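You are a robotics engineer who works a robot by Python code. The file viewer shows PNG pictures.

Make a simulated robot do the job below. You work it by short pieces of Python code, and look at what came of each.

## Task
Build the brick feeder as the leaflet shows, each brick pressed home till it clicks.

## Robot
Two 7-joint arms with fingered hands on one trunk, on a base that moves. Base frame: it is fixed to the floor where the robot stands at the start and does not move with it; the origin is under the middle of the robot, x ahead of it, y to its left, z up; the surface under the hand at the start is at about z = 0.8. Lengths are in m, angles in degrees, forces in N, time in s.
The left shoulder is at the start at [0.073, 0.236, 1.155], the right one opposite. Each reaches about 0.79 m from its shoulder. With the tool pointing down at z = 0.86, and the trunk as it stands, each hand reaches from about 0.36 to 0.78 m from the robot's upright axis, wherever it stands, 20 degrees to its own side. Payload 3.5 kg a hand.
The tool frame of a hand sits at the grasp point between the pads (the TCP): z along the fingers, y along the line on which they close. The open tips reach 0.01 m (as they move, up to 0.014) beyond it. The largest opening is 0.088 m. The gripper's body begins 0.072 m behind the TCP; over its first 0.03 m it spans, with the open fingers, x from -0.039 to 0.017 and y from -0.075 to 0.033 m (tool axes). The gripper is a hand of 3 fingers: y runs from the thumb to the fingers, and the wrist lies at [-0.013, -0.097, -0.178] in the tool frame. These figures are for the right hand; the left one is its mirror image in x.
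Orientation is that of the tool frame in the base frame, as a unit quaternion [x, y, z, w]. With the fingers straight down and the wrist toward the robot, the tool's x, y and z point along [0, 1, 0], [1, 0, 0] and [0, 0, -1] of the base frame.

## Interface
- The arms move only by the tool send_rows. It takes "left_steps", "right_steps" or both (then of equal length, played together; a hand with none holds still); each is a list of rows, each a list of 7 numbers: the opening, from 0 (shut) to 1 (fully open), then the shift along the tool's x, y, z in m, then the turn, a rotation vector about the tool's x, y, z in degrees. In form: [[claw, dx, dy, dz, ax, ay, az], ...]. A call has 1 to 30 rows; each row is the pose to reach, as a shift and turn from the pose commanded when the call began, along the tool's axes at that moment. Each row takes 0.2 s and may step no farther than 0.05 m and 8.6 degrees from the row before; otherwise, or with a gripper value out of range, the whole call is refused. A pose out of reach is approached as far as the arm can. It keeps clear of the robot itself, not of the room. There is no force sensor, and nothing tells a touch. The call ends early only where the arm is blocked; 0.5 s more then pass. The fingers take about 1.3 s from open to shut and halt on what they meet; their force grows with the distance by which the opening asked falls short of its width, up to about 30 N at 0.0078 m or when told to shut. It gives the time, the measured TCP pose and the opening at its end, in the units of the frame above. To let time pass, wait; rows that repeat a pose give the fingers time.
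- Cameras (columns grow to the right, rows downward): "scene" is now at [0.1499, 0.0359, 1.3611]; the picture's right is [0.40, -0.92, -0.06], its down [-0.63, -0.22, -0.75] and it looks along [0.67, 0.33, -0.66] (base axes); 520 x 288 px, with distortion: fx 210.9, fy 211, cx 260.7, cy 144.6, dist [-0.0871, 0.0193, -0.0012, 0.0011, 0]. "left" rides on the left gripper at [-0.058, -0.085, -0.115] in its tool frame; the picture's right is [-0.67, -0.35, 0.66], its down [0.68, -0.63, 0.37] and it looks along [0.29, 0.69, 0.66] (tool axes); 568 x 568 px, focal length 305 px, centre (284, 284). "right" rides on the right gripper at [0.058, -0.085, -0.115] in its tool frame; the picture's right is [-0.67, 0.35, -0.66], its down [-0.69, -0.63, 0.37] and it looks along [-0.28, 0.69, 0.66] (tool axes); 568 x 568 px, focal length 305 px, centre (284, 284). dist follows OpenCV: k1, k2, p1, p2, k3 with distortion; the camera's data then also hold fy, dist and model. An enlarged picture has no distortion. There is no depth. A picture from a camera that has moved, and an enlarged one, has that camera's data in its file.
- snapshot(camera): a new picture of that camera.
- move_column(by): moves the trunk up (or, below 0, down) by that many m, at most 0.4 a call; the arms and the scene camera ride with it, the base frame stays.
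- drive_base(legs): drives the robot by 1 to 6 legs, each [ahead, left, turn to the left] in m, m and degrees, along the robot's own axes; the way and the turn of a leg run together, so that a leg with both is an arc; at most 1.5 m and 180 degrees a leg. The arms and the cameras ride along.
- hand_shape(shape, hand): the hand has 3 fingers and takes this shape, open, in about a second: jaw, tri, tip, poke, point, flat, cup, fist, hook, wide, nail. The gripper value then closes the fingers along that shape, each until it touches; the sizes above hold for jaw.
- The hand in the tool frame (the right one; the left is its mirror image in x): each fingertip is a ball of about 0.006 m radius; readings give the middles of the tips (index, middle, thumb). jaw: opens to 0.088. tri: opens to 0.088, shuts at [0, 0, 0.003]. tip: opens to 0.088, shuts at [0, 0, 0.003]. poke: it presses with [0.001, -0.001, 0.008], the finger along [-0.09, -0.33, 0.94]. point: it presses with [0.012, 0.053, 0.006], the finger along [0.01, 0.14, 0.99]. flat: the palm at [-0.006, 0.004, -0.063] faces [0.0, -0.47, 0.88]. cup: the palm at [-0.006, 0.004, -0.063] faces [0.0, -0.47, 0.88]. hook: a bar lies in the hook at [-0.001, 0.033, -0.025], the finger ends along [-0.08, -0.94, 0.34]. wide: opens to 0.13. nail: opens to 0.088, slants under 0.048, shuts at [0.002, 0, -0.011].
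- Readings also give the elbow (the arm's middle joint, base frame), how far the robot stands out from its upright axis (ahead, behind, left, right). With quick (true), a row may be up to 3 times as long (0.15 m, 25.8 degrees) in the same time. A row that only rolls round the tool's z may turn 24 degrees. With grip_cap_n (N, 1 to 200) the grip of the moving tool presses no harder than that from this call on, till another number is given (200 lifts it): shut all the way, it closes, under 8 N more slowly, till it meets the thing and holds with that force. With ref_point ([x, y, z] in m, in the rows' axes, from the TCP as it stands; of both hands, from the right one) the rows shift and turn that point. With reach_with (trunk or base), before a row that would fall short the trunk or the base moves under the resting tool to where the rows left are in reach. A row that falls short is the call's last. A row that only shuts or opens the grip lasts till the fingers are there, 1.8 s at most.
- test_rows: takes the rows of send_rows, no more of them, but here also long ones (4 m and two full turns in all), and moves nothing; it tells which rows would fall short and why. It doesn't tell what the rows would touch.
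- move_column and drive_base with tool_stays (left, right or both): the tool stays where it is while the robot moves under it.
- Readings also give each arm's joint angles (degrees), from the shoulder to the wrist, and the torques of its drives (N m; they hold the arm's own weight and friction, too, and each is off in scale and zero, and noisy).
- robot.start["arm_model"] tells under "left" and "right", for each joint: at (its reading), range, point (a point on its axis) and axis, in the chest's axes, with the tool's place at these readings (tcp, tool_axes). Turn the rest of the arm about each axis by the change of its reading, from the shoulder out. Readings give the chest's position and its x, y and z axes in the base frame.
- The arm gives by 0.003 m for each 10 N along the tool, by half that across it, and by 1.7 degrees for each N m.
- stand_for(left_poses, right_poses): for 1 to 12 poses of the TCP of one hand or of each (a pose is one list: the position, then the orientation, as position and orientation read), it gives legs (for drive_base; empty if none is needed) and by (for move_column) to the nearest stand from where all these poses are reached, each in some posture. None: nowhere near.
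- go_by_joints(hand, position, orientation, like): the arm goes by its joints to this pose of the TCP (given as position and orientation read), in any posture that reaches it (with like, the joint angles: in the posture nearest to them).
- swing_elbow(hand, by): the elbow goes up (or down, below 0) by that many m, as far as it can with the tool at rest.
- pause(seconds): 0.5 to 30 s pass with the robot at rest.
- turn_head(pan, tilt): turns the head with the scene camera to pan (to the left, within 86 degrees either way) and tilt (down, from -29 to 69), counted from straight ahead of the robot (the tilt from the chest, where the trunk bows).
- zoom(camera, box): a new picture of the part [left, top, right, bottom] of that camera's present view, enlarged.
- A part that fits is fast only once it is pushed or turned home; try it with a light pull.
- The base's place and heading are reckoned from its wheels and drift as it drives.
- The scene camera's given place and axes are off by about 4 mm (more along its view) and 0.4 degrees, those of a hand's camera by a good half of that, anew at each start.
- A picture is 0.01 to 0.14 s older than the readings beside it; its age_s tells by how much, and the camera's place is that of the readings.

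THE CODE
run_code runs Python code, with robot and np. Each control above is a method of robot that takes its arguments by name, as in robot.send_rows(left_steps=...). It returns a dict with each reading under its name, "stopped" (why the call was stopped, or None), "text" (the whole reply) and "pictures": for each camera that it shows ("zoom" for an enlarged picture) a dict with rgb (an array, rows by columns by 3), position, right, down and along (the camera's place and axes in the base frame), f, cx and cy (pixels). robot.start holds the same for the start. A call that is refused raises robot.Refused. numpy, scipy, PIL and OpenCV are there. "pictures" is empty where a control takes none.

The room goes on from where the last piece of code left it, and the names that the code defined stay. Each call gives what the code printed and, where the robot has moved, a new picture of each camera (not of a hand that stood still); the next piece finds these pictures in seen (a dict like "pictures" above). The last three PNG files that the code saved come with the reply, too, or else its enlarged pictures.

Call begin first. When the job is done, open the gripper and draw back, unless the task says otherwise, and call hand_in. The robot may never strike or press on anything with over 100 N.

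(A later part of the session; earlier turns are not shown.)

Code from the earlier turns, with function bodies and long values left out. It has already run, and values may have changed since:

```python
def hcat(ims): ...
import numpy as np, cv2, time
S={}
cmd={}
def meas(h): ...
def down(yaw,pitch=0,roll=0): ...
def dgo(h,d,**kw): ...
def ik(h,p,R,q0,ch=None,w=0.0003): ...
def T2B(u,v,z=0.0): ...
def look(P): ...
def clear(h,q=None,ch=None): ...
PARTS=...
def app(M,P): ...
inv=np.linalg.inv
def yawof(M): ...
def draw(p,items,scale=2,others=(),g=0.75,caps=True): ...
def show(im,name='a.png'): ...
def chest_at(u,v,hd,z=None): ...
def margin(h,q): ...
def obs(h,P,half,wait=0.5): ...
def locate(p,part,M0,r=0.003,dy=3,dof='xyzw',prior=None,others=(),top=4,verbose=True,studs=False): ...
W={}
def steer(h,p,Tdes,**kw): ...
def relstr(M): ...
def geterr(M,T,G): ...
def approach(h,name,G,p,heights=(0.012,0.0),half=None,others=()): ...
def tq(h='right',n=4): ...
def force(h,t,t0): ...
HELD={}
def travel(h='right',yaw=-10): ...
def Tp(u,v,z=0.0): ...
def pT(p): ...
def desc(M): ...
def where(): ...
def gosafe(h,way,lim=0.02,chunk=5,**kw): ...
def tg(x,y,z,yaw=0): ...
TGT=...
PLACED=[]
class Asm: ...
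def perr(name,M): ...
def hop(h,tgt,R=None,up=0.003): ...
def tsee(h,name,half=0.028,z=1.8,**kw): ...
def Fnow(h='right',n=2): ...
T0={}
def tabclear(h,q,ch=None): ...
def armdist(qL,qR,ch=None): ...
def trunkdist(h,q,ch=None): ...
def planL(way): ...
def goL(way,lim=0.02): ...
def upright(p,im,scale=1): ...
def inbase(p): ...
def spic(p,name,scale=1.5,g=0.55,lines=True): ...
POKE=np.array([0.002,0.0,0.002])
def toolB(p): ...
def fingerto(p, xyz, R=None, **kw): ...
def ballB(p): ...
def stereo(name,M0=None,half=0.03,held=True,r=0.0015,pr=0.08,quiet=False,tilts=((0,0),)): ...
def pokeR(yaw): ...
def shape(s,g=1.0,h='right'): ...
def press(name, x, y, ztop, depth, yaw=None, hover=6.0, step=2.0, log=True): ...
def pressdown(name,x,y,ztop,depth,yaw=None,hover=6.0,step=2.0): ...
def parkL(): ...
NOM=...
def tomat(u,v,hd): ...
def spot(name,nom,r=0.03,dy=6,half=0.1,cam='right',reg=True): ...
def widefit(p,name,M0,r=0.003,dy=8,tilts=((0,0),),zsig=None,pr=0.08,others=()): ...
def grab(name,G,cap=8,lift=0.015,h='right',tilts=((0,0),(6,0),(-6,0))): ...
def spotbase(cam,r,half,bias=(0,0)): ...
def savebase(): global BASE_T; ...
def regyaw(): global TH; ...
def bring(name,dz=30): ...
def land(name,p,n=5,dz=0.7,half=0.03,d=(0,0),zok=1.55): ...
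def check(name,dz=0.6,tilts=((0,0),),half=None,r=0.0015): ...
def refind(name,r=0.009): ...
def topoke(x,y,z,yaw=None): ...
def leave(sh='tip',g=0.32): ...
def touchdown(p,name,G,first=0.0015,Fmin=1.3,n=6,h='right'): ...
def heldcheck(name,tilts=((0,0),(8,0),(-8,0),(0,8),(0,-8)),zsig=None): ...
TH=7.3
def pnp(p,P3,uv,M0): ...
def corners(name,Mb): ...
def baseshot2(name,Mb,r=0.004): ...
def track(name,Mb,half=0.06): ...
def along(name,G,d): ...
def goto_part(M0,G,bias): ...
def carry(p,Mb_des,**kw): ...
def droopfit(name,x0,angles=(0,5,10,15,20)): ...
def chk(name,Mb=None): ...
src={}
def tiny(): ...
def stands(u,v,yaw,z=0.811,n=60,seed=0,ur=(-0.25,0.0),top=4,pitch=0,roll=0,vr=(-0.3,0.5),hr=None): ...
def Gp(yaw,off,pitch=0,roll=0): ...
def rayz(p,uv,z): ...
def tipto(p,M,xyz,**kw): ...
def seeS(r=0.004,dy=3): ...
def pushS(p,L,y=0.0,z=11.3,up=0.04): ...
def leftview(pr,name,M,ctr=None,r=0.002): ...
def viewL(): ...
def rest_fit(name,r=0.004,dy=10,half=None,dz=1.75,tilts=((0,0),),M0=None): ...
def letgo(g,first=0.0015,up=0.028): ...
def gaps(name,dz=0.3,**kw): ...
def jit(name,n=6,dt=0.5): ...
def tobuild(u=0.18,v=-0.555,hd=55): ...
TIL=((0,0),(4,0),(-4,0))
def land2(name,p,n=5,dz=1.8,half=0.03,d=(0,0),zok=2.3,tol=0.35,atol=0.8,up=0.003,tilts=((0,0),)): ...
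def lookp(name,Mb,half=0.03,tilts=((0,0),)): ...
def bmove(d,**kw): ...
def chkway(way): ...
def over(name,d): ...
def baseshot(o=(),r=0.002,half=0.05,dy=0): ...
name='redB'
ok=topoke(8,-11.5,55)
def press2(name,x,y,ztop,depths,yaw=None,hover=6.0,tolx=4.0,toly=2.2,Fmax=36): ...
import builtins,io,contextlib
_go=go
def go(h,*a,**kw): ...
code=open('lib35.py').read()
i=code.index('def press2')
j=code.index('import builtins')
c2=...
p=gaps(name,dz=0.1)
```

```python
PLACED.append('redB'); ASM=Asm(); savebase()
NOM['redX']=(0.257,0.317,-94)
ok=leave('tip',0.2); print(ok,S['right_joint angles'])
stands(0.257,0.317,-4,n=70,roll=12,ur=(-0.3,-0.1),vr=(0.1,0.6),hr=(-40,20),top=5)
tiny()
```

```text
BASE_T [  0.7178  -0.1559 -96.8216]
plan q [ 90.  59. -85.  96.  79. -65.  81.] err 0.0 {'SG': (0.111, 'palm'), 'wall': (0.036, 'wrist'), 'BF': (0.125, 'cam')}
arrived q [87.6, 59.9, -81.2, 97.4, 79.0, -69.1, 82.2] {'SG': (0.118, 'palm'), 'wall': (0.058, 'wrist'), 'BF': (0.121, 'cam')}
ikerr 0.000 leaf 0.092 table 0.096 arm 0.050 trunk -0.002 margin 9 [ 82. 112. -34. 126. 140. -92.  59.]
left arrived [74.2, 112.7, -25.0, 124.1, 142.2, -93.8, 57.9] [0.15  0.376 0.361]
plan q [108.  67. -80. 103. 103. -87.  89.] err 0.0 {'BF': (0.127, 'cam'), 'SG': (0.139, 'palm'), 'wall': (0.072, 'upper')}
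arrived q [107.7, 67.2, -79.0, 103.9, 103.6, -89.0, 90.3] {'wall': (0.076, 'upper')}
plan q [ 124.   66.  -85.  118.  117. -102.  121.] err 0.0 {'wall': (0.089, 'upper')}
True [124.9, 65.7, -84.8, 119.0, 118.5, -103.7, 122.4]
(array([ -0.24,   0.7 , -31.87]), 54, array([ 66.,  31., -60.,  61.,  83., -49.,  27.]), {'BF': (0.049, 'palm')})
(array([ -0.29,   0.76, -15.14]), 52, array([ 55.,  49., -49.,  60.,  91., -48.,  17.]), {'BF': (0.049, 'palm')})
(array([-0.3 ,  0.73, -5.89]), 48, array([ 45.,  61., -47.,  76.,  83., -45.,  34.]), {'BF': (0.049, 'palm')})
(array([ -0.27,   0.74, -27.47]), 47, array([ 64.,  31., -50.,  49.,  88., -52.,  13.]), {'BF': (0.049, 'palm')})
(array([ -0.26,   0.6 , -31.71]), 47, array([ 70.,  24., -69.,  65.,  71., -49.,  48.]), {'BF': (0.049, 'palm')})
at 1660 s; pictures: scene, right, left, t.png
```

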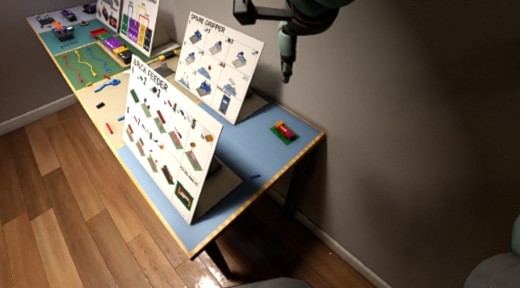

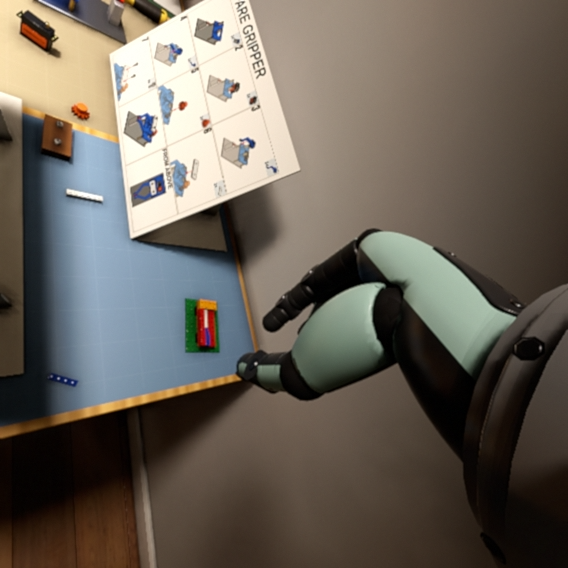

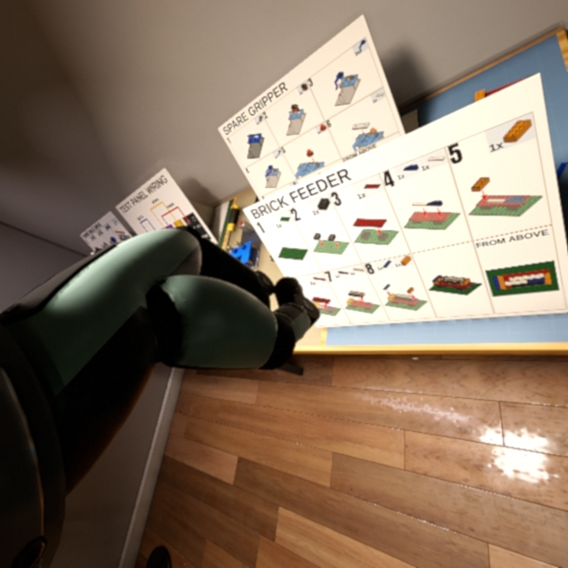

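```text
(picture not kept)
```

```python
print(pT(np.array(S['right_elbow'])))
ch=chest_at(-0.2,0.72,-20); q,e=ik('right',Tp(0.257,0.317,0.811),down(TH-4,0,12),[70,35,-70,80,70,-80,100],ch); print(np.round(q),e,margin('right',q),clear('right',q,ch))
name='redA'
tomat(-0.2,0.72,-20); look(Tp(0.26,0.33,0.8)); print(where())
ok=gosafe('right',[(Tp(0.22,0.42,1.02),down(TH-8,0,5))])
p=spot(name,NOM['redX'],half=0.1,r=0.035)
show(draw(p,[(PARTS[name],W[name])],1.2))
```

```text
[ 0.6556 -0.564   1.3429]
[ 51.  57. -57.  87.  76. -46.  41.] 1.2832799834668046e-05 56.79268059496509 {'BF': (0.049, 'palm')}
base T [-0.1915 -0.535 ] 55.3 None
base T [-0.2058 -0.5353] 3.9 None
base T [-0.1933  0.7237] -22.6 None
base T [-0.245   0.7435] -19.8 None
(array([-0.1973,  0.7209]), np.float64(-19.8))
plan q [ 95.  70. -81. 120.  86. -71.  90.] err 0.0 {}
arrived q [94.2, 70.6, -78.9, 121.4, 86.1, -72.6, 90.8] {}
redA T(0.2638 0.2853 0.8000) yawT -94.32 pitch 0.00 roll 0.00 {'n': 333, 'inl': 274, 'rms': 0.73, 'sig': array([0.07, 0.17, 0.22])} [0.96, 0.96, 0.96, 0.93, 0.85]
OFF [-0.041  -0.0091  0.    ]
at 1680 s; pictures: scene, right, left, a.png
```

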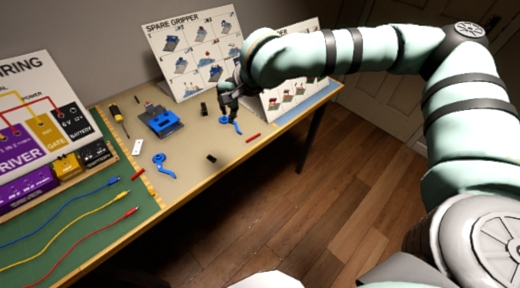

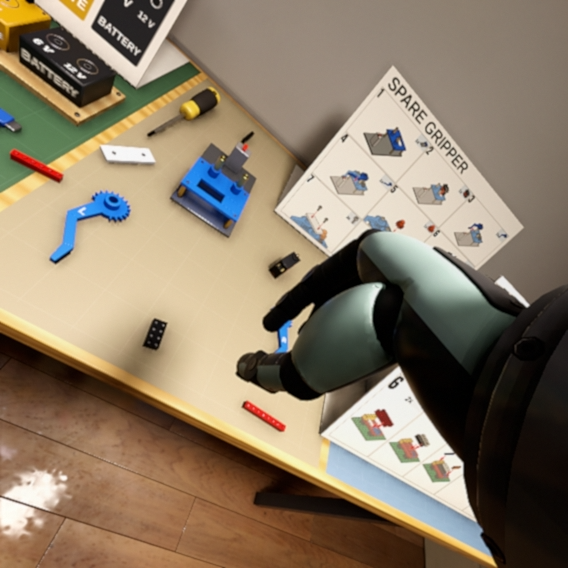

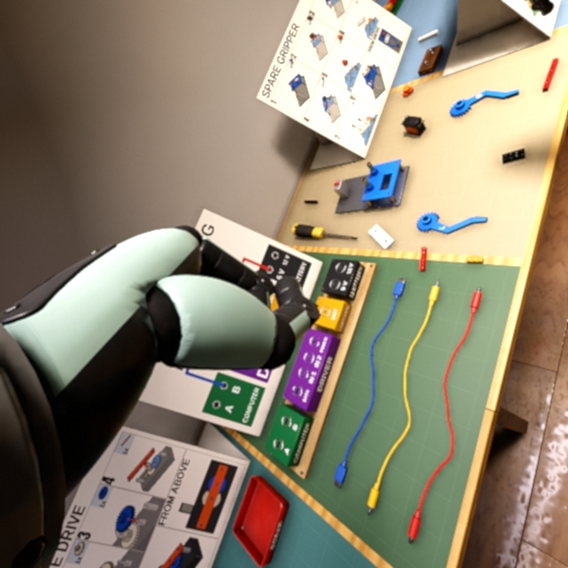

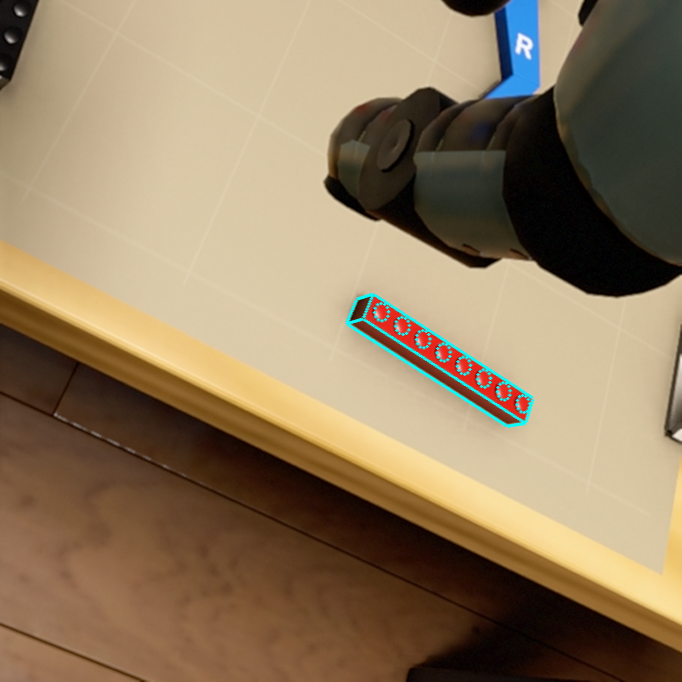

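```python
G=Gp(90,(-0.002,0,0.0111),2,11); Td=W[name]@G
gosafe('right',[(Td[:3,3]+[0,0,0.035],Td[:3,:3])])
p=obs('right',W[name][:3,3],0.045); W[name]=locate(p,PARTS[name],W[name],r=0.006,dy=3,top=3)
p=approach('right',name,G,p,heights=(0.012,0.0))
code='''
def settle(name,G,p,ztol=0.6,n=3):
    for i in range(n):
        e=geterr(W[name],p['tool'],G)
        if abs(e[2,3])<ztol/1000 and np.hypot(e[0,3],e[1,3])<0.0012: break
        d=W[name][:3,:3]@(-e[:3,3]); c=cmd['right'][0]+d
        go('right',way=[(c+[0,0,0.003],None),(c+[0,0,0.003],None),(c,None)])
        p=obs('right',W[name][:3,3],max(0.025,PARTS[name].a+0.012)); W[name]=locate(p,PARTS[name],W[name],r=0.002,dy=1.5,top=3,verbose=False)
        print('  settle',relstr(geterr(W[name],p['tool'],G)))
    print('tips',np.round(app(inv(W[name])@p['tool'],p['tips'][[0,2]])*1000,1).tolist()); return p
'''
open('lib36.py','a').write(code); exec(code)
p=settle(name,G,p); show(draw(p,[(PARTS[name],W[name])],1.0))
```

```text
plan q [ 70.  64. -80.  85.  90. -37.  38.] err 0.0 {'BF': (0.059, 'palm')}
arrived q [71.6, 65.9, -81.9, 87.4, 88.7, -36.2, 40.4] {'BF': (0.064, 'palm')}
redA T(0.2585 0.3162 0.8000) yawT -94.41 pitch 0.00 roll 0.00 {'n': 162, 'inl': 129, 'rms': 0.61, 'sig': array([0.16, 0.08, 0.35, 0.22])} [0.95, 0.95, 0.95]
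redA T(0.2582 0.3159 0.7999) yawT -94.50 pitch 0.00 roll 0.00 {'n': 147, 'inl': 113, 'rms': 0.44, 'sig': array([0.24, 0.07, 0.38, 0.28])} [0.94, 0.94, 0.94]
  dz 0.012 err mm [ 0.24  0.21 12.03] deg [ 0.03 -0.08  0.11] {'BF': (0.054, 'palm')}
redA T(0.2592 0.3156 0.7999) yawT -94.15 pitch 0.00 roll 0.00 {'n': 188, 'inl': 153, 'rms': 0.62, 'sig': array([0.24, 0.07, 0.36, 0.24])} [0.93, 0.93, 0.93]
  dz 0.0 err mm [ 0.21 -0.33 -0.47] deg [ 0.07 -0.08 -0.21] {'BF': (0.051, 'palm')}
tips [[-2.6, 14.2, 7.3], [-2.3, -14.7, 8.2]]
at 1687 s; pictures: scene, right, a.png
```

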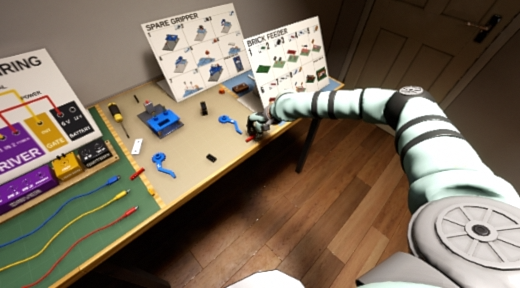

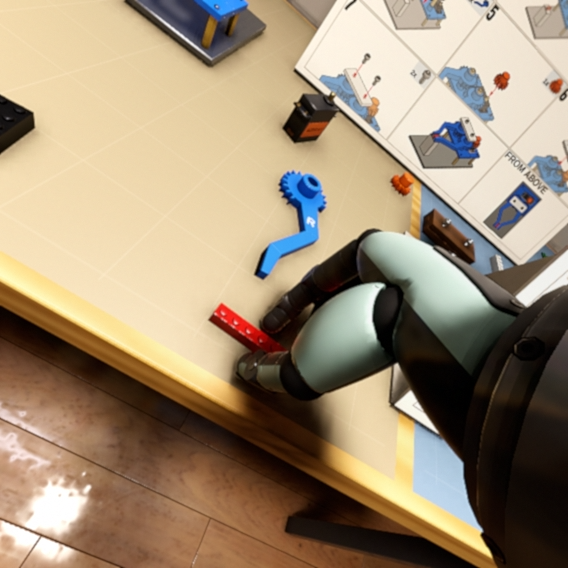

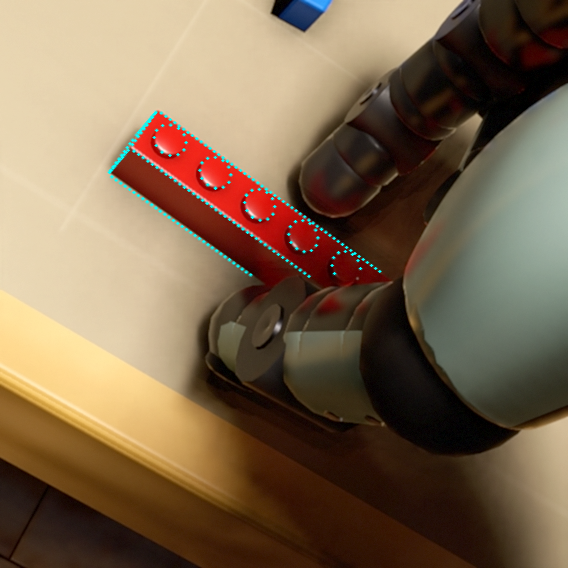

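```python
p,s=grab(name,G,cap=7,lift=0.012)
show(jit(name,3,10),'b.png')
```

```text
closed w 0.0026 sc 0.95 mm [-0.25  1.49  0.31] deg [-2.55 -1.38  2.73] tips in part [[-3.5, 7.6, 7.6], [-2.4, -8.5, 8.0]]
lifted w 0.0026 sc 0.95 mm [-0.16  0.53  0.38] deg [-7.47 -1.33  1.59]
0.94 mm [-0.39  0.5   0.38] deg [-5.73 -0.13 -1.73] 0.0044 [[0.9, 8.8, 3.4], [0.8, -7.3, 2.0]]
0.87 mm [-0.43  0.12  0.38] deg [-5.11 -0.89 -0.91] 0.0033 [[0.9, 8.8, 3.4], [0.2, -8.0, 2.7]]
0.94 mm [-0.12  1.    0.38] deg [-6.94 -2.47  0.94] 0.0025 [[1.2, 8.8, 3.8], [1.3, -6.8, 3.3]]
at 1720 s; pictures: scene, right, a.png, b.png
```

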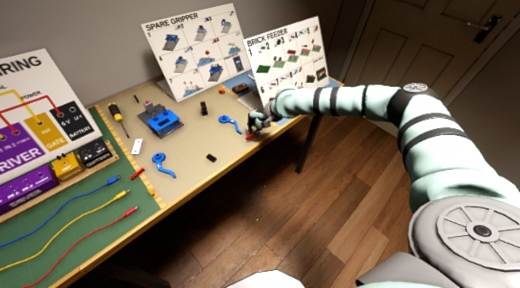

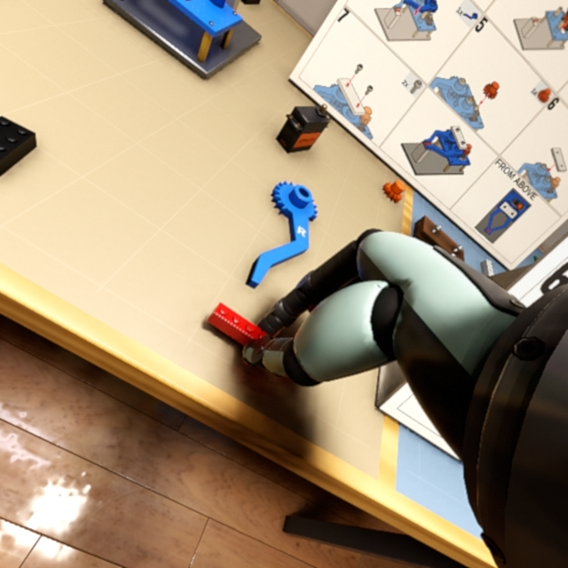

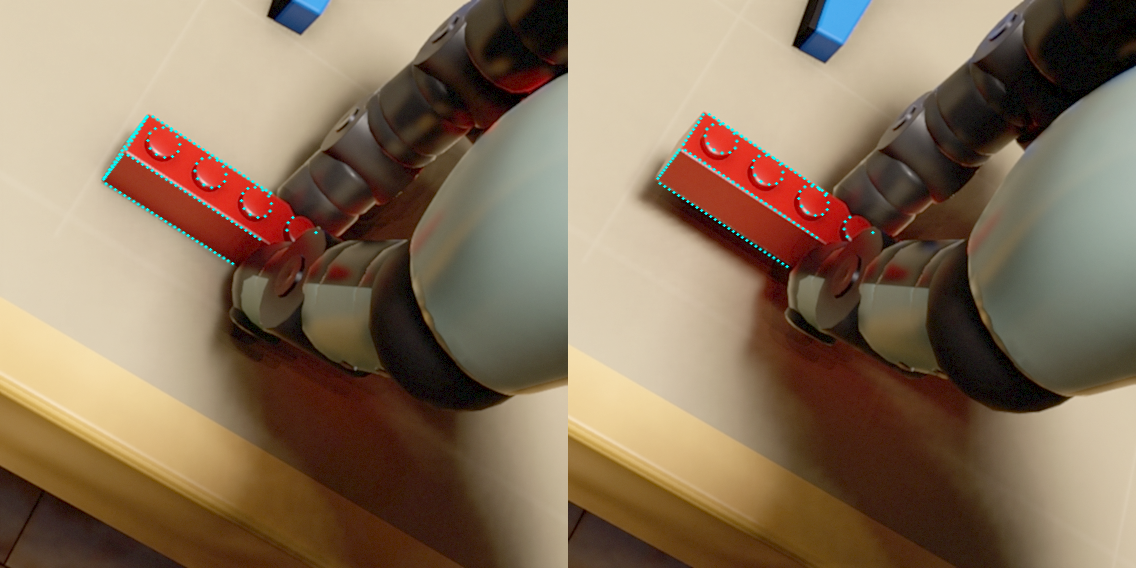

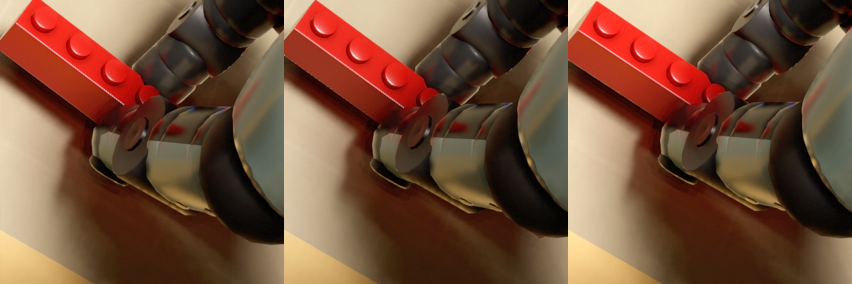

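```python
ok=gosafe('right',[(cmd['right'][0]+T2B(0,0.04,0.08),None),(Tp(0.27,0.42,1.1),down(TH-15))]) and travel()
p,s=heldcheck(name,tilts=((0,0),))
if ok and s>0.6:
    tobuild(); regyaw(); p,s=heldcheck(name,tilts=((0,0),)); print(relstr(G@HELD['right']))
    if s>0.6: print(bring(name,32)); viewL(); p,s=heldcheck(name,tilts=((0,0),)); refind(name); p=stereo(name,half=0.055,tilts=TIL); show(spic(p,name,1.4))
```

```text
plan q [107.  65. -82. 102. 100. -81.  85.] err 0.0 {'BF': (0.069, 'palm')}
arrived q [107.0, 65.0, -81.0, 103.3, 100.6, -82.2, 85.3] {'BF': (0.123, 'palm')}
plan q [ 127.   65.  -88.  117.  117. -100.  120.] err 0.0 {}
held sc 0.94 T(0.1856 0.4820 1.1503) yawT -121.57 pitch -10.69 roll -1.66 w 0.0035
base T [-0.2487  0.7439] 0.6 None
base T [-0.2006 -0.5663] 56.4 None
asm T(0.6984 -0.1281 0.8000) yawT -97.34 pitch 0.00 roll 0.00 {'n': 2083, 'inl': 1692, 'rms': 0.74, 'sig': array([0.19, 0.18, 0.35])} [0.89, 0.89, 0.89, 0.89]
OFF [-0.0684  0.0088  0.    ] (array([-0.1321, -0.5751]), np.float64(56.4))
base T [ 0.1109 -0.5461] 55.7 None
asm T(0.7197 -0.1528 0.8000) yawT -97.86 pitch 0.00 roll 0.00 {'n': 2291, 'inl': 1755, 'rms': 0.76, 'sig': array([0.05, 0.06, 0.09])} [0.76, 0.76, 0.76, 0.76]
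OFF [-0.0665  0.0119  0.    ] (array([ 0.1772, -0.558 ]), np.float64(55.7))
TH 4.77 (array([ 0.1845, -0.5676]), np.float64(56.7))
held sc 0.97 T(0.5362 -0.2483 1.1500) yawT -41.19 pitch -11.41 roll -2.32 w 0.0046
mm [-0.05  1.31  0.33] deg [-3.9  -0.39  2.26]
plan q [  94.   40. -107.   73.   87.  -85.  160.] err 0.0 {'BF': (0.104, 'wrist'), 'wall': (0.058, 'palm'), 'SG': (0.106, 'cam')}
arrived q [94.1, 40.7, -107.3, 75.2, 87.0, -85.8, 161.6] {'wall': (0.059, 'palm'), 'BF': (0.104, 'wrist'), 'SG': (0.111, 'cam')}
True
ikerr 0.000 leaf 0.074 table 0.060 arm 0.052 trunk 0.003 margin 11 [  96.   16. -102.  111.   66. -108.  141.]
left arrived [93.5, 16.4, -99.9, 111.5, 65.8, -111.1, 140.2] [0.077 0.064 0.077]
held sc 0.95 T(0.7210 -0.1673 0.8469) yawT -98.35 pitch 0.51 roll 0.22 w 0.0036
redA stereo [ 2.65 -2.83 31.09] [-0.1  1.  -1.8] sc [0.95 0.92] lb 0.85 | tool [ 9.2  0.2 57.1] cmd-tool [-0.8  3.5  1. ] base (0.7204 -0.1565 -96.5 w 0.0036
at 1762 s; pictures: scene, right, left, a.png
```

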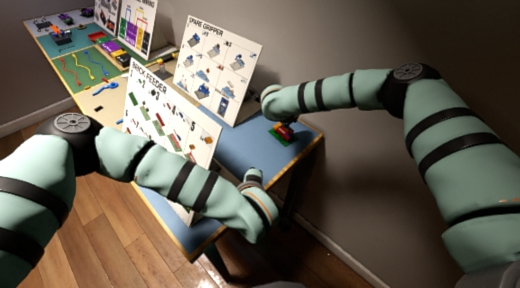

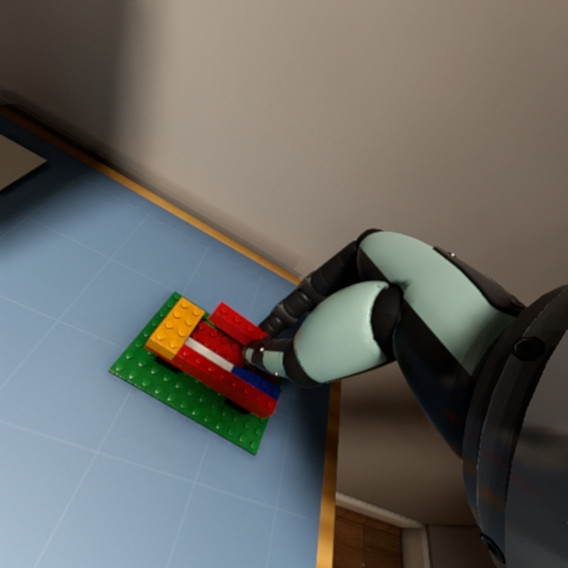

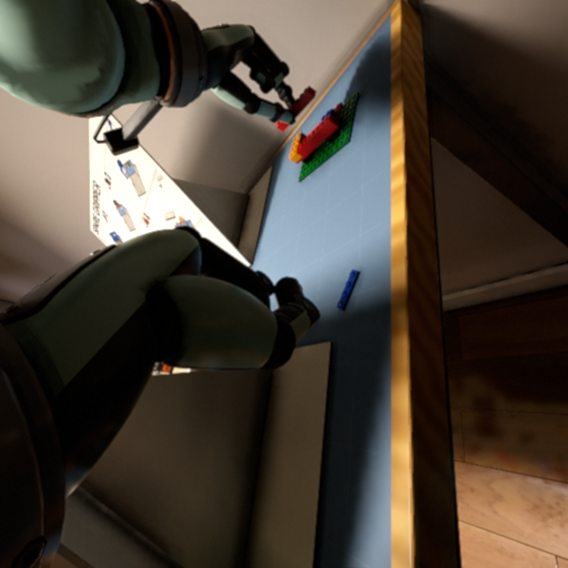

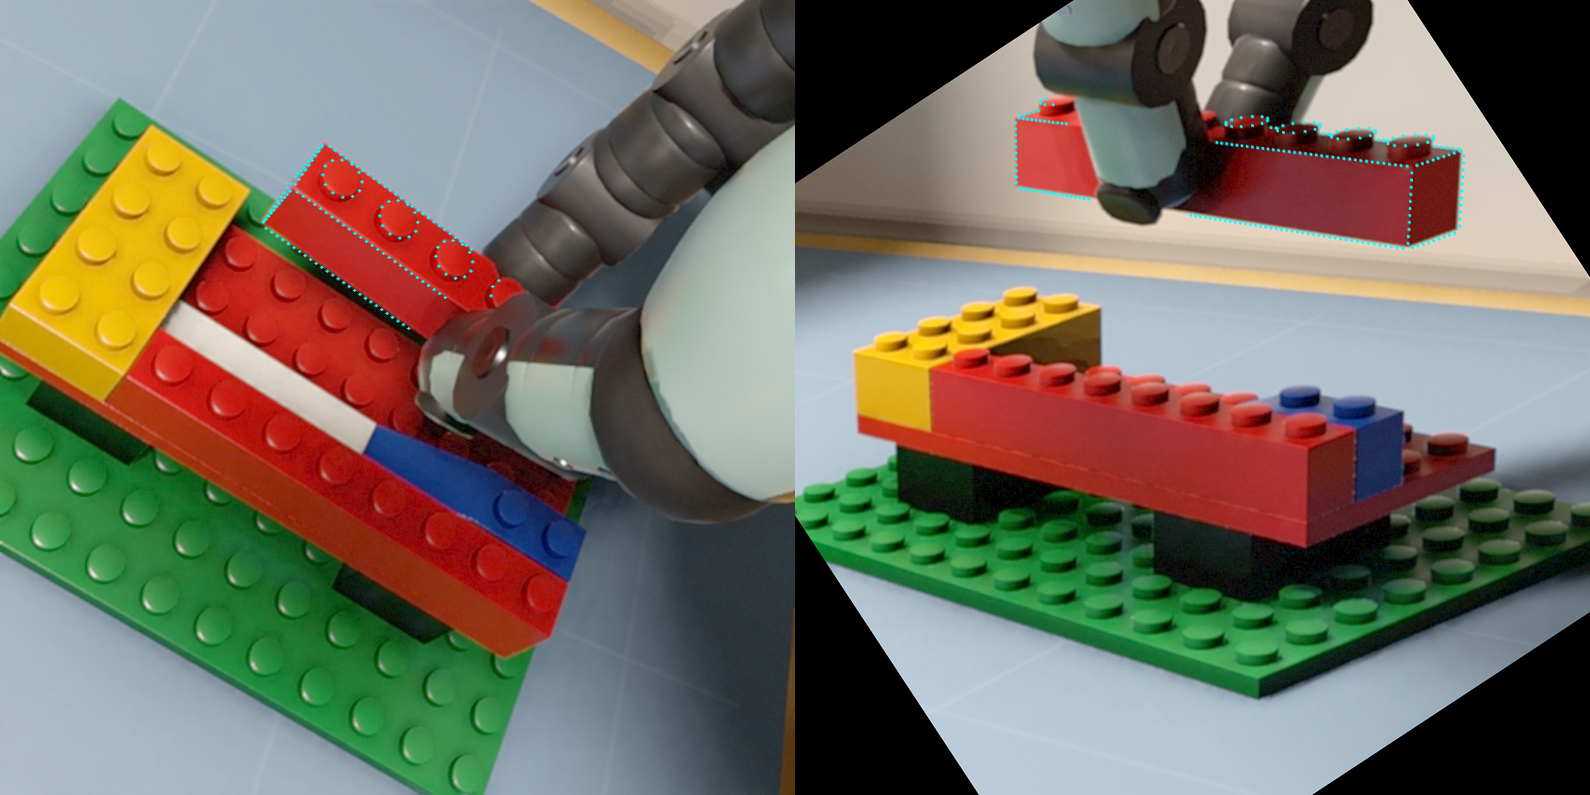

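```python
c=src['stereo'][1].replace("verbose=False,top=2,studs=True)","verbose=False,top=2,studs=True,others=OC)").replace("fscore(qs[1],part,c)","fscore(qs[1],part,c,OC)").replace("'xyzrpw',[],","'xyzrpw',OC,").replace("fscore(q,part,Mi)","fscore(q,part,Mi,OC)").replace("h='right'; part=PARTS[name]","h='right'; part=PARTS[name]; OC=[(PARTS[n],TGT[n]) for n in PLACED if n not in ('blkA','blkB','plate',name)]")
c+='''
def aimy(name,p,d,yaw=0,**kw):
    T=W['base']@tg(*d)@TGT[name]@tg(0,0,0,yaw); kw.setdefault('step',0.01); return steer('right',p,T@inv(HELD['right']),**kw)
def spic(p,name,scale=1.5,g=0.55,lines=True):
    ims=[]; OC=[(PARTS[n],TGT[n]) for n in PLACED if n not in ('blkA','blkB','plate',name)]
    for q in p['qs']:
        im=draw(q,[(PARTS[name],p['Mb'])] if lines else [],scale,g=g,others=OC); ims.append(upright(q,im) if q['cam']=='left' else im)
    return hcat(ims)
'''
open('lib37.py','w').write(c); exec(c)
aimy(name,p,(2,6,15),-6); p=stereo(name,half=0.05)
aimy(name,p,(2,6,5.5),-6); p=stereo(name,half=0.05)
print(np.round(app(toolB(p),p['tips'][[0,2]])*1000,1).tolist())
show(spic(p,name,1.4))
```

```text
redA stereo [ 0.91  5.77 15.71] [ 0.6 -0.3 -6.2] sc [0.96 0.91] lb 0.84 | tool [ 7.3  9.2 41.2] cmd-tool [-0.4  2.7  0.2] base (0.7199 -0.1568 -96.7 w 0.0036
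redA stereo [1.68 5.46 5.72] [-1.7  0.3 -5.7] sc [0.94 0.84] lb 0.82 | tool [ 8.2  9.3 31.1] cmd-tool [-0.8  1.8  0.2] base (0.7206 -0.1562 -96.7 w 0.0036
[[7.0, 17.6, 28.0], [5.6, 2.8, 28.0]]
at 1765 s; pictures: scene, right, a.png
```

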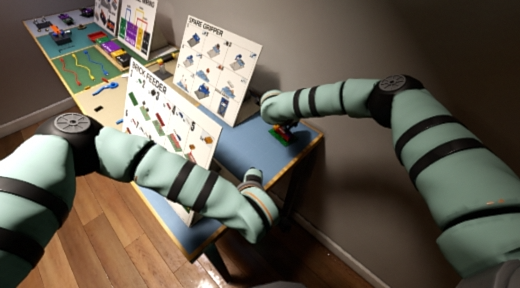

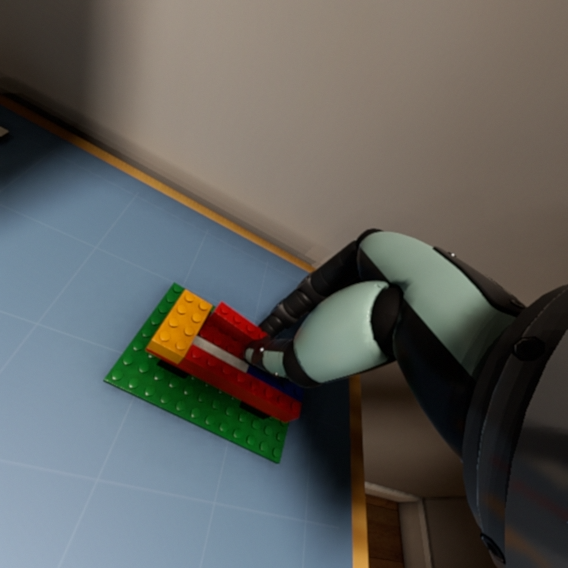

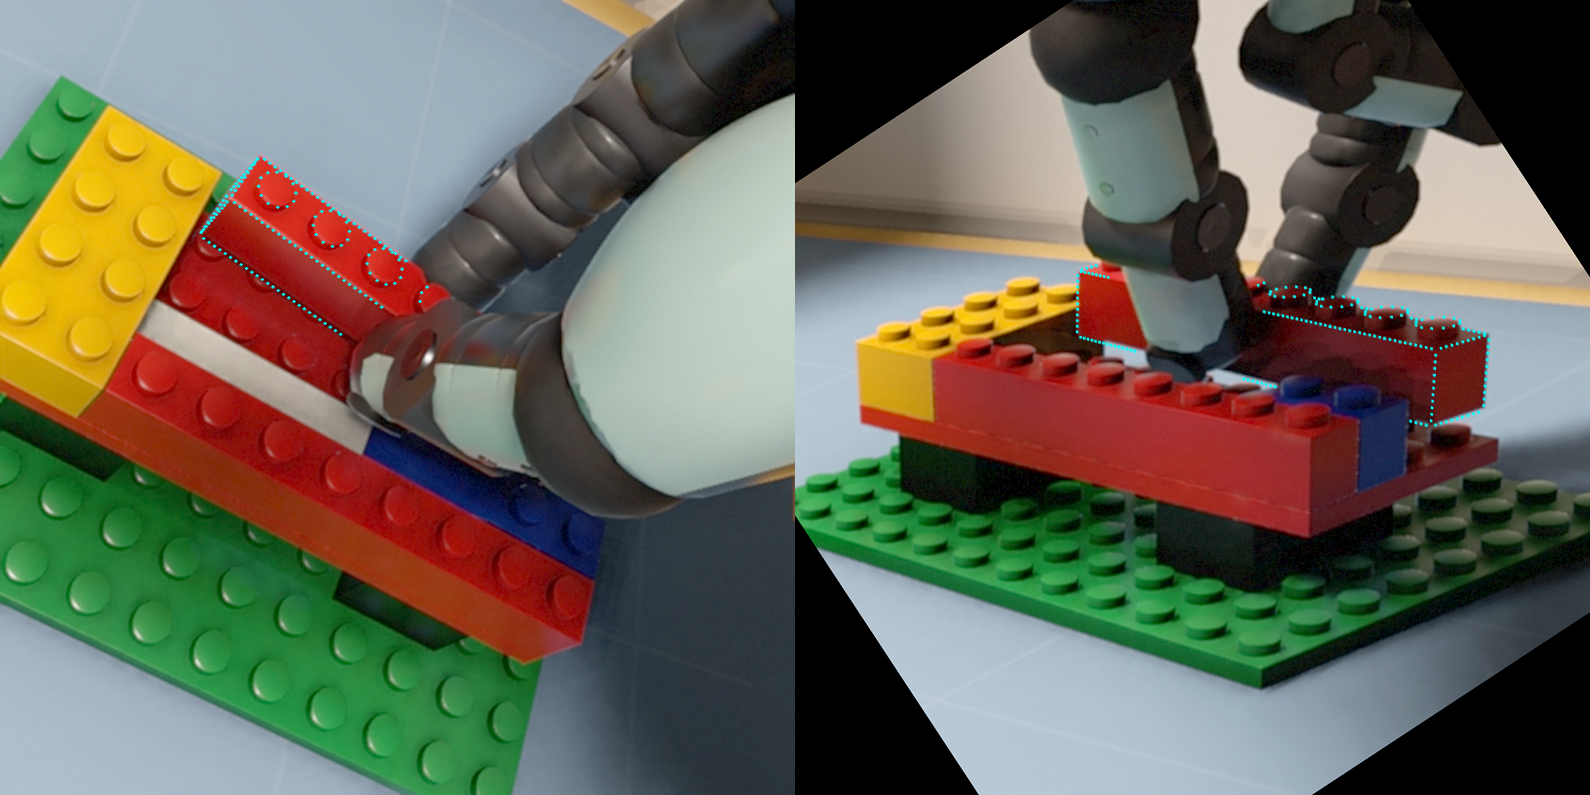

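```python
T0['right']=tq()
aimy(name,p,(1.3,4.3,2.6),-4.5); p=stereo(name,half=0.05); print(Fnow(n=1))
print(np.round(app(toolB(p),p['tips'][[0,2]])*1000,1).tolist())
show(spic(p,name,1.4))
```

```text
redA stereo [0.49 4.27 3.35] [-0.7  0.  -4.5] sc [0.96 0.79] lb 0.80 | tool [ 6.9  7.7 28.9] cmd-tool [-0.5  1.  -0.5] base (0.7204 -0.1562 -96.7 w 0.0036
[-0.  -0.  -0.5]
[[5.6, 16.1, 26.0], [4.5, 1.3, 25.6]]
at 1769 s; pictures: scene, a.png
```

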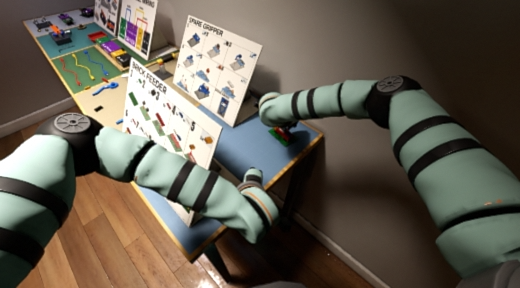

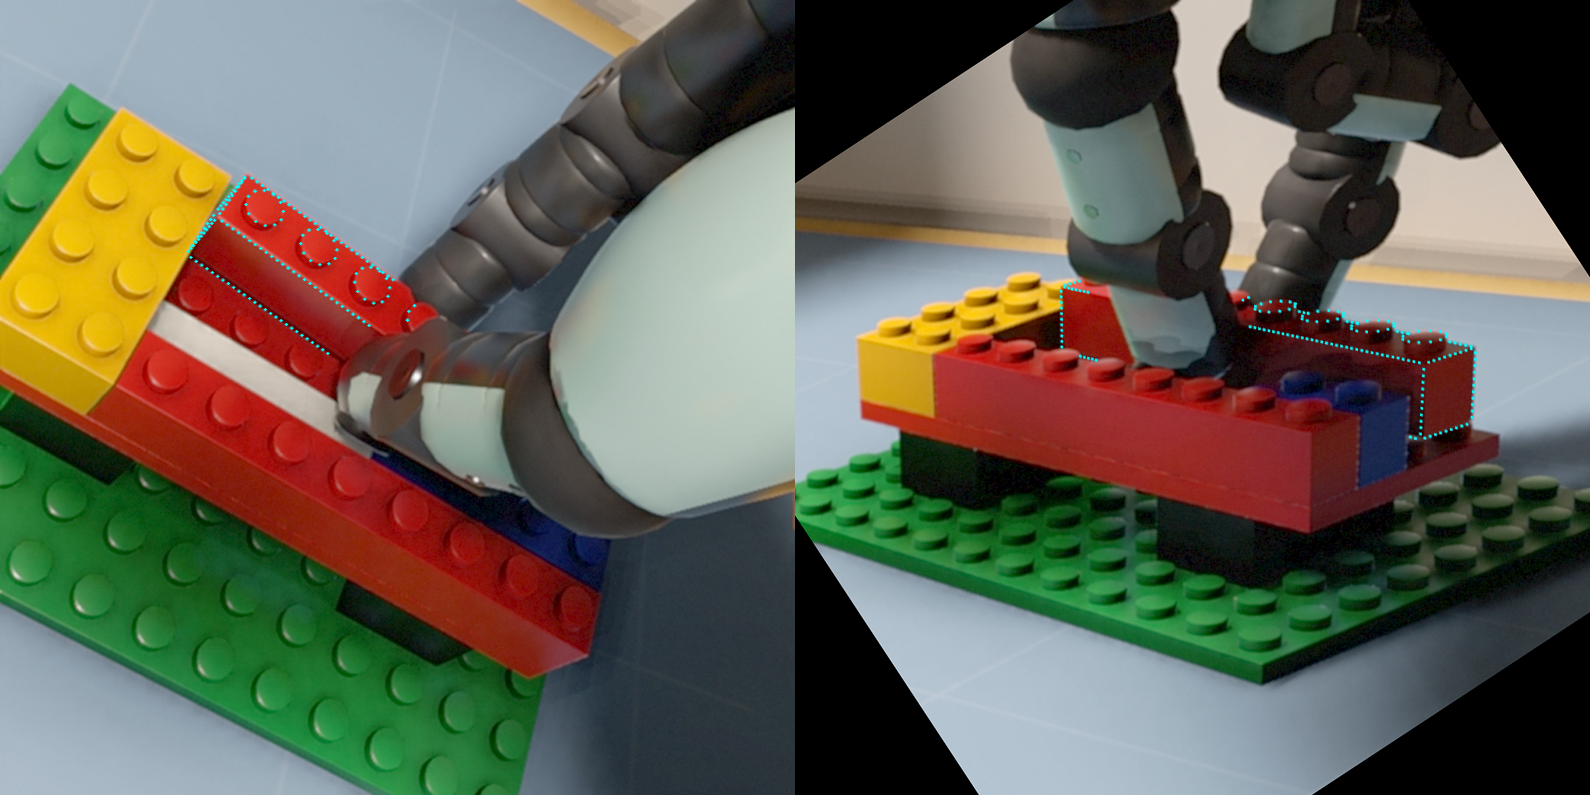

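```python
Mb=p['Mb'].copy(); Mb[2,3]=0.0178
letgo(0.118,first=0.0012)
p=rest_fit(name,M0=Mb,r=0.003,dy=5,tilts=((0,0),(7,0),(-7,0))); show(spic(p,name,1.4))
```

```text
redA stereo [0.19 5.52 1.64] [ 0.7 -0.  -3.8] sc [0.81 0.84] lb 0.84 | tool [ 6.7  9.5 55.2] cmd-tool [-1.1  0.8  2.5] base (0.7192 -0.1561 -96.7 w 0.0087
at 1772 s; pictures: scene, right, a.png
```

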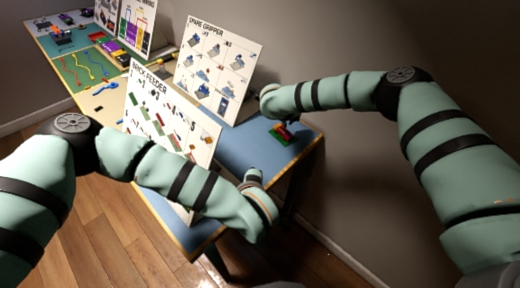

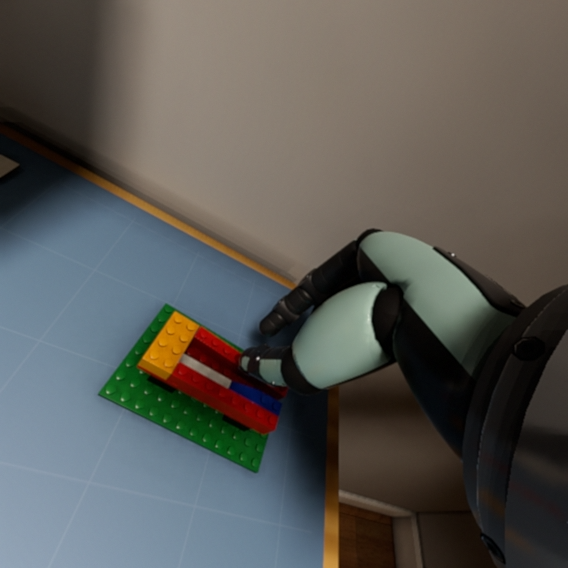

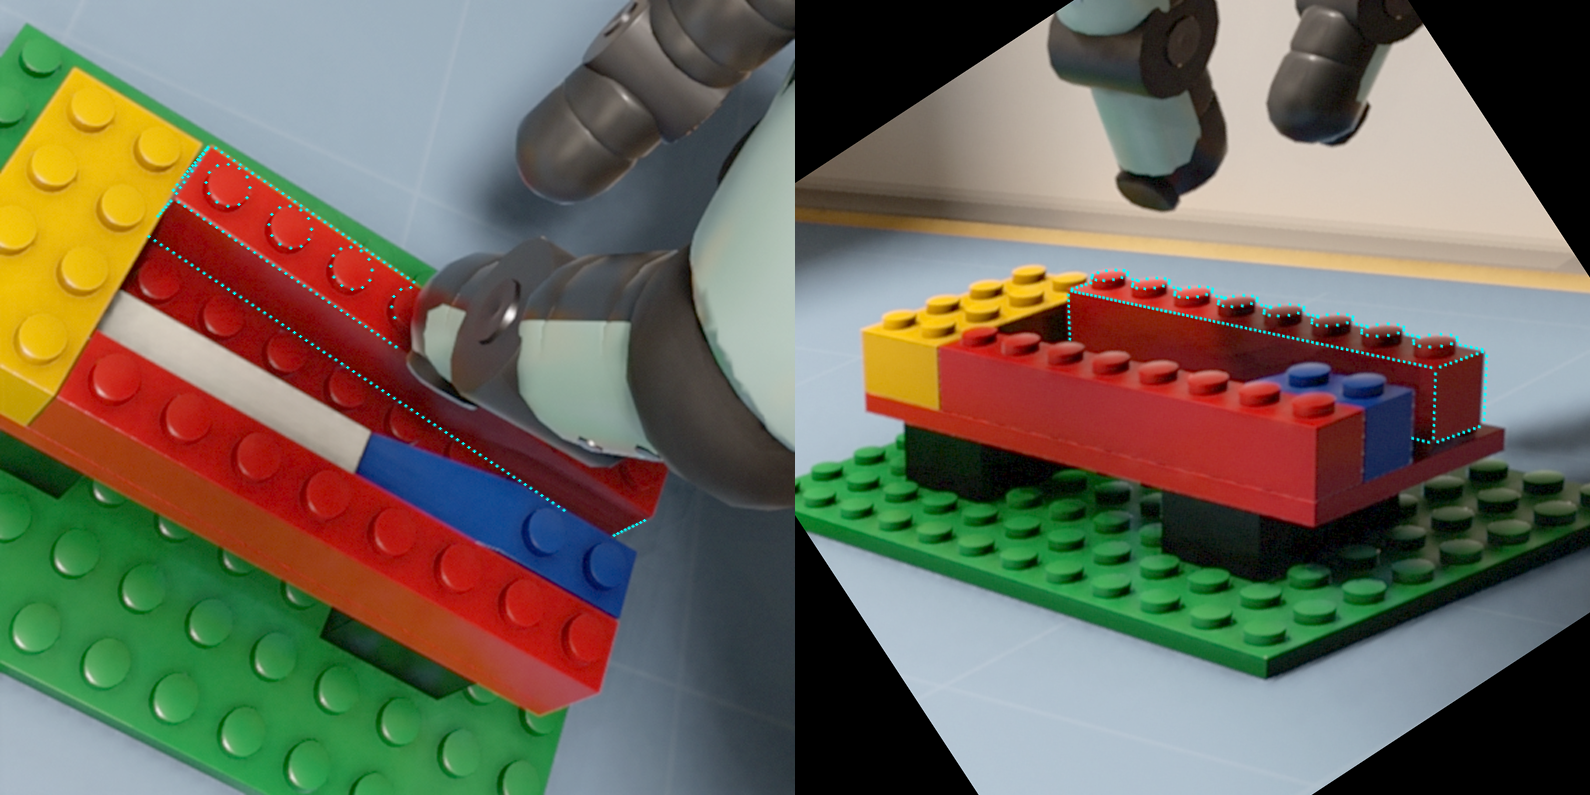

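```python
Mb=p['Mb'].copy()
go('right',g=0.5,hold=1)
def tipB(p,xyz,k=0,R=None,**kw):
    T=p['tool'].copy()
    if R is not None: T[:3,:3]=R
    T[:3,3]=app(p['B'],np.array(xyz)/1000.)-T[:3,:3]@p['tips'][k]; kw.setdefault('step',0.01); return steer('right',p,T,**kw)
def lookA(tilts=((0,0),),**kw):
    global Mb
    p=stereo(name,M0=W['base']@Mb,held=False,half=0.05,tilts=tilts,**kw); Mb=p['Mb'].copy(); print('      tips',np.round(app(toolB(p),p['tips'][[0,2]])*1000,1).tolist()); return p
p=lookA()
Rr=down(yawof(W['base'])+90,0,11)
tipB(p,(3,24,38),R=Rr); p=lookA()
tipB(p,(3,23,24.8)); p=lookA()
show(spic(p,name,1.4))
```

```text
redA stereo [0.15 5.74 1.62] [ 1.3 -0.1 -3.8] sc [0.84 0.87] lb 0.84 | tool [ 6.7  9.4 55.5] cmd-tool [-1.1  0.8  2.5] base (0.7193 -0.1561 -96.8 w 0.0428
      tips [[8.1, 38.0, 52.5], [3.5, -18.2, 51.0]]
redA stereo [0.12 5.38 1.4 ] [-1.1  0.  -3.6] sc [0.84 0.88] lb 0.81 | tool [ 4.8 -5.  43.6] cmd-tool [-0.8  2.7 -0.1] base (0.7195 -0.1573 -96.7 w 0.0436
      tips [[3.7, 23.4, 39.2], [4.1, -33.0, 40.5]]
redA stereo [0.32 4.92 1.62] [-1.5 -0.  -3.7] sc [0.86 0.86] lb 0.78 | tool [ 3.6 -5.1 28. ] cmd-tool [-1.6  1.9  1.4] base (0.7200 -0.1571 -96.7 w 0.0436
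      tips [[2.5, 23.3, 23.6], [2.8, -33.1, 24.9]]
at 1776 s; pictures: scene, right, a.png
```

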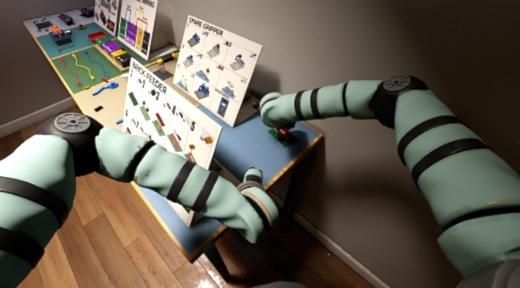

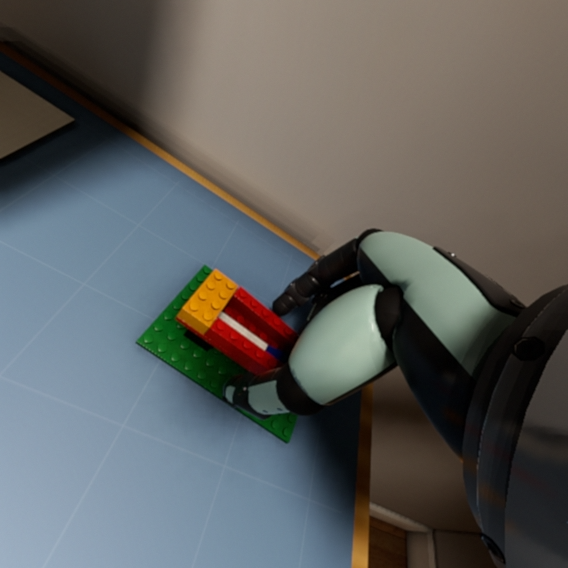

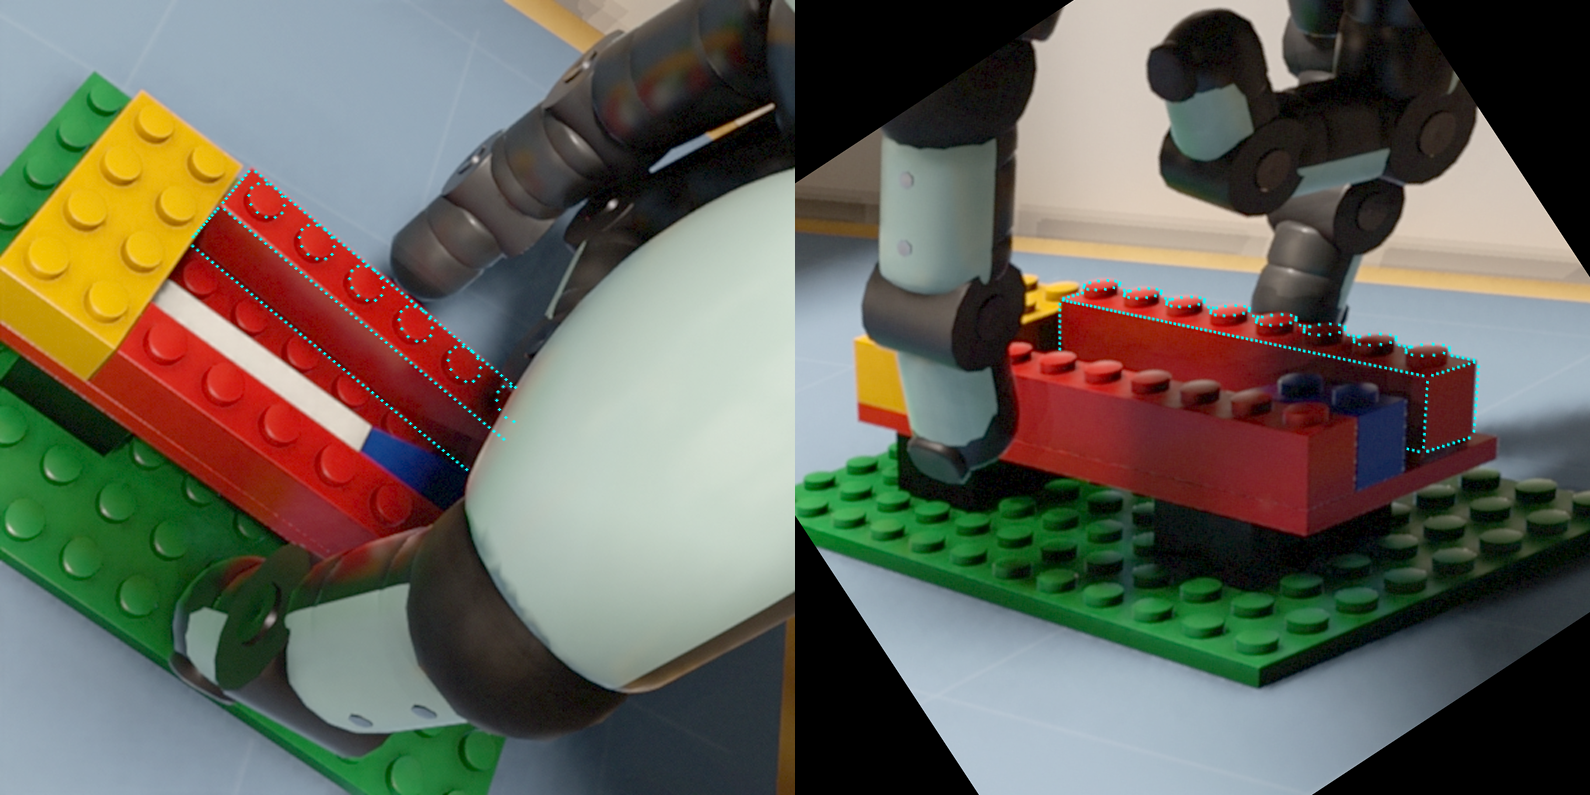

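```python
tipB(p,(3,19.6,24.7),step=0.002); p=lookA(TIL)
for i in range(2):
    Mb=tg(0,-1.2,0)@Mb
    bmove((0,-1.6,0),step=0.001); p=lookA(((0,0),(6,0),(-6,0)))
    e,a=perr(name,p['M'])
    if abs(a[0])>10 or min(p['sc'])<0.6: break
show(spic(p,name,1.4))
```

```text
redA stereo [0.23 4.52 1.55] [-1.6  0.  -2.8] sc [0.82 0.86] lb 0.77 | tool [ 4.1 -9.3 29.6] cmd-tool [-0.9  1.4  0.4] base (0.7199 -0.1566 -96.7 w 0.0436
      tips [[3.0, 19.1, 25.3], [3.3, -37.3, 26.5]]
redA stereo [0.07 3.16 1.54] [-0.7  0.1 -1. ] sc [0.86 0.87] lb 0.77 | tool [  4.4 -10.5  29.4] cmd-tool [-1.   1.7  0.7] base (0.7196 -0.1565 -96.7 w 0.0436
      tips [[3.4, 17.9, 25.1], [3.7, -38.5, 26.3]]
redA stereo [-0.05  1.9   1.65] [1.8 0.  1.9] sc [0.9  0.89] lb 0.77 | tool [  3.9 -13.1  29.9] cmd-tool [-0.9  1.8  0.1] base (0.7204 -0.1571 -96.7 w 0.0436
      tips [[2.9, 15.3, 25.6], [3.2, -41.1, 26.8]]
at 1780 s; pictures: scene, right, a.png
```

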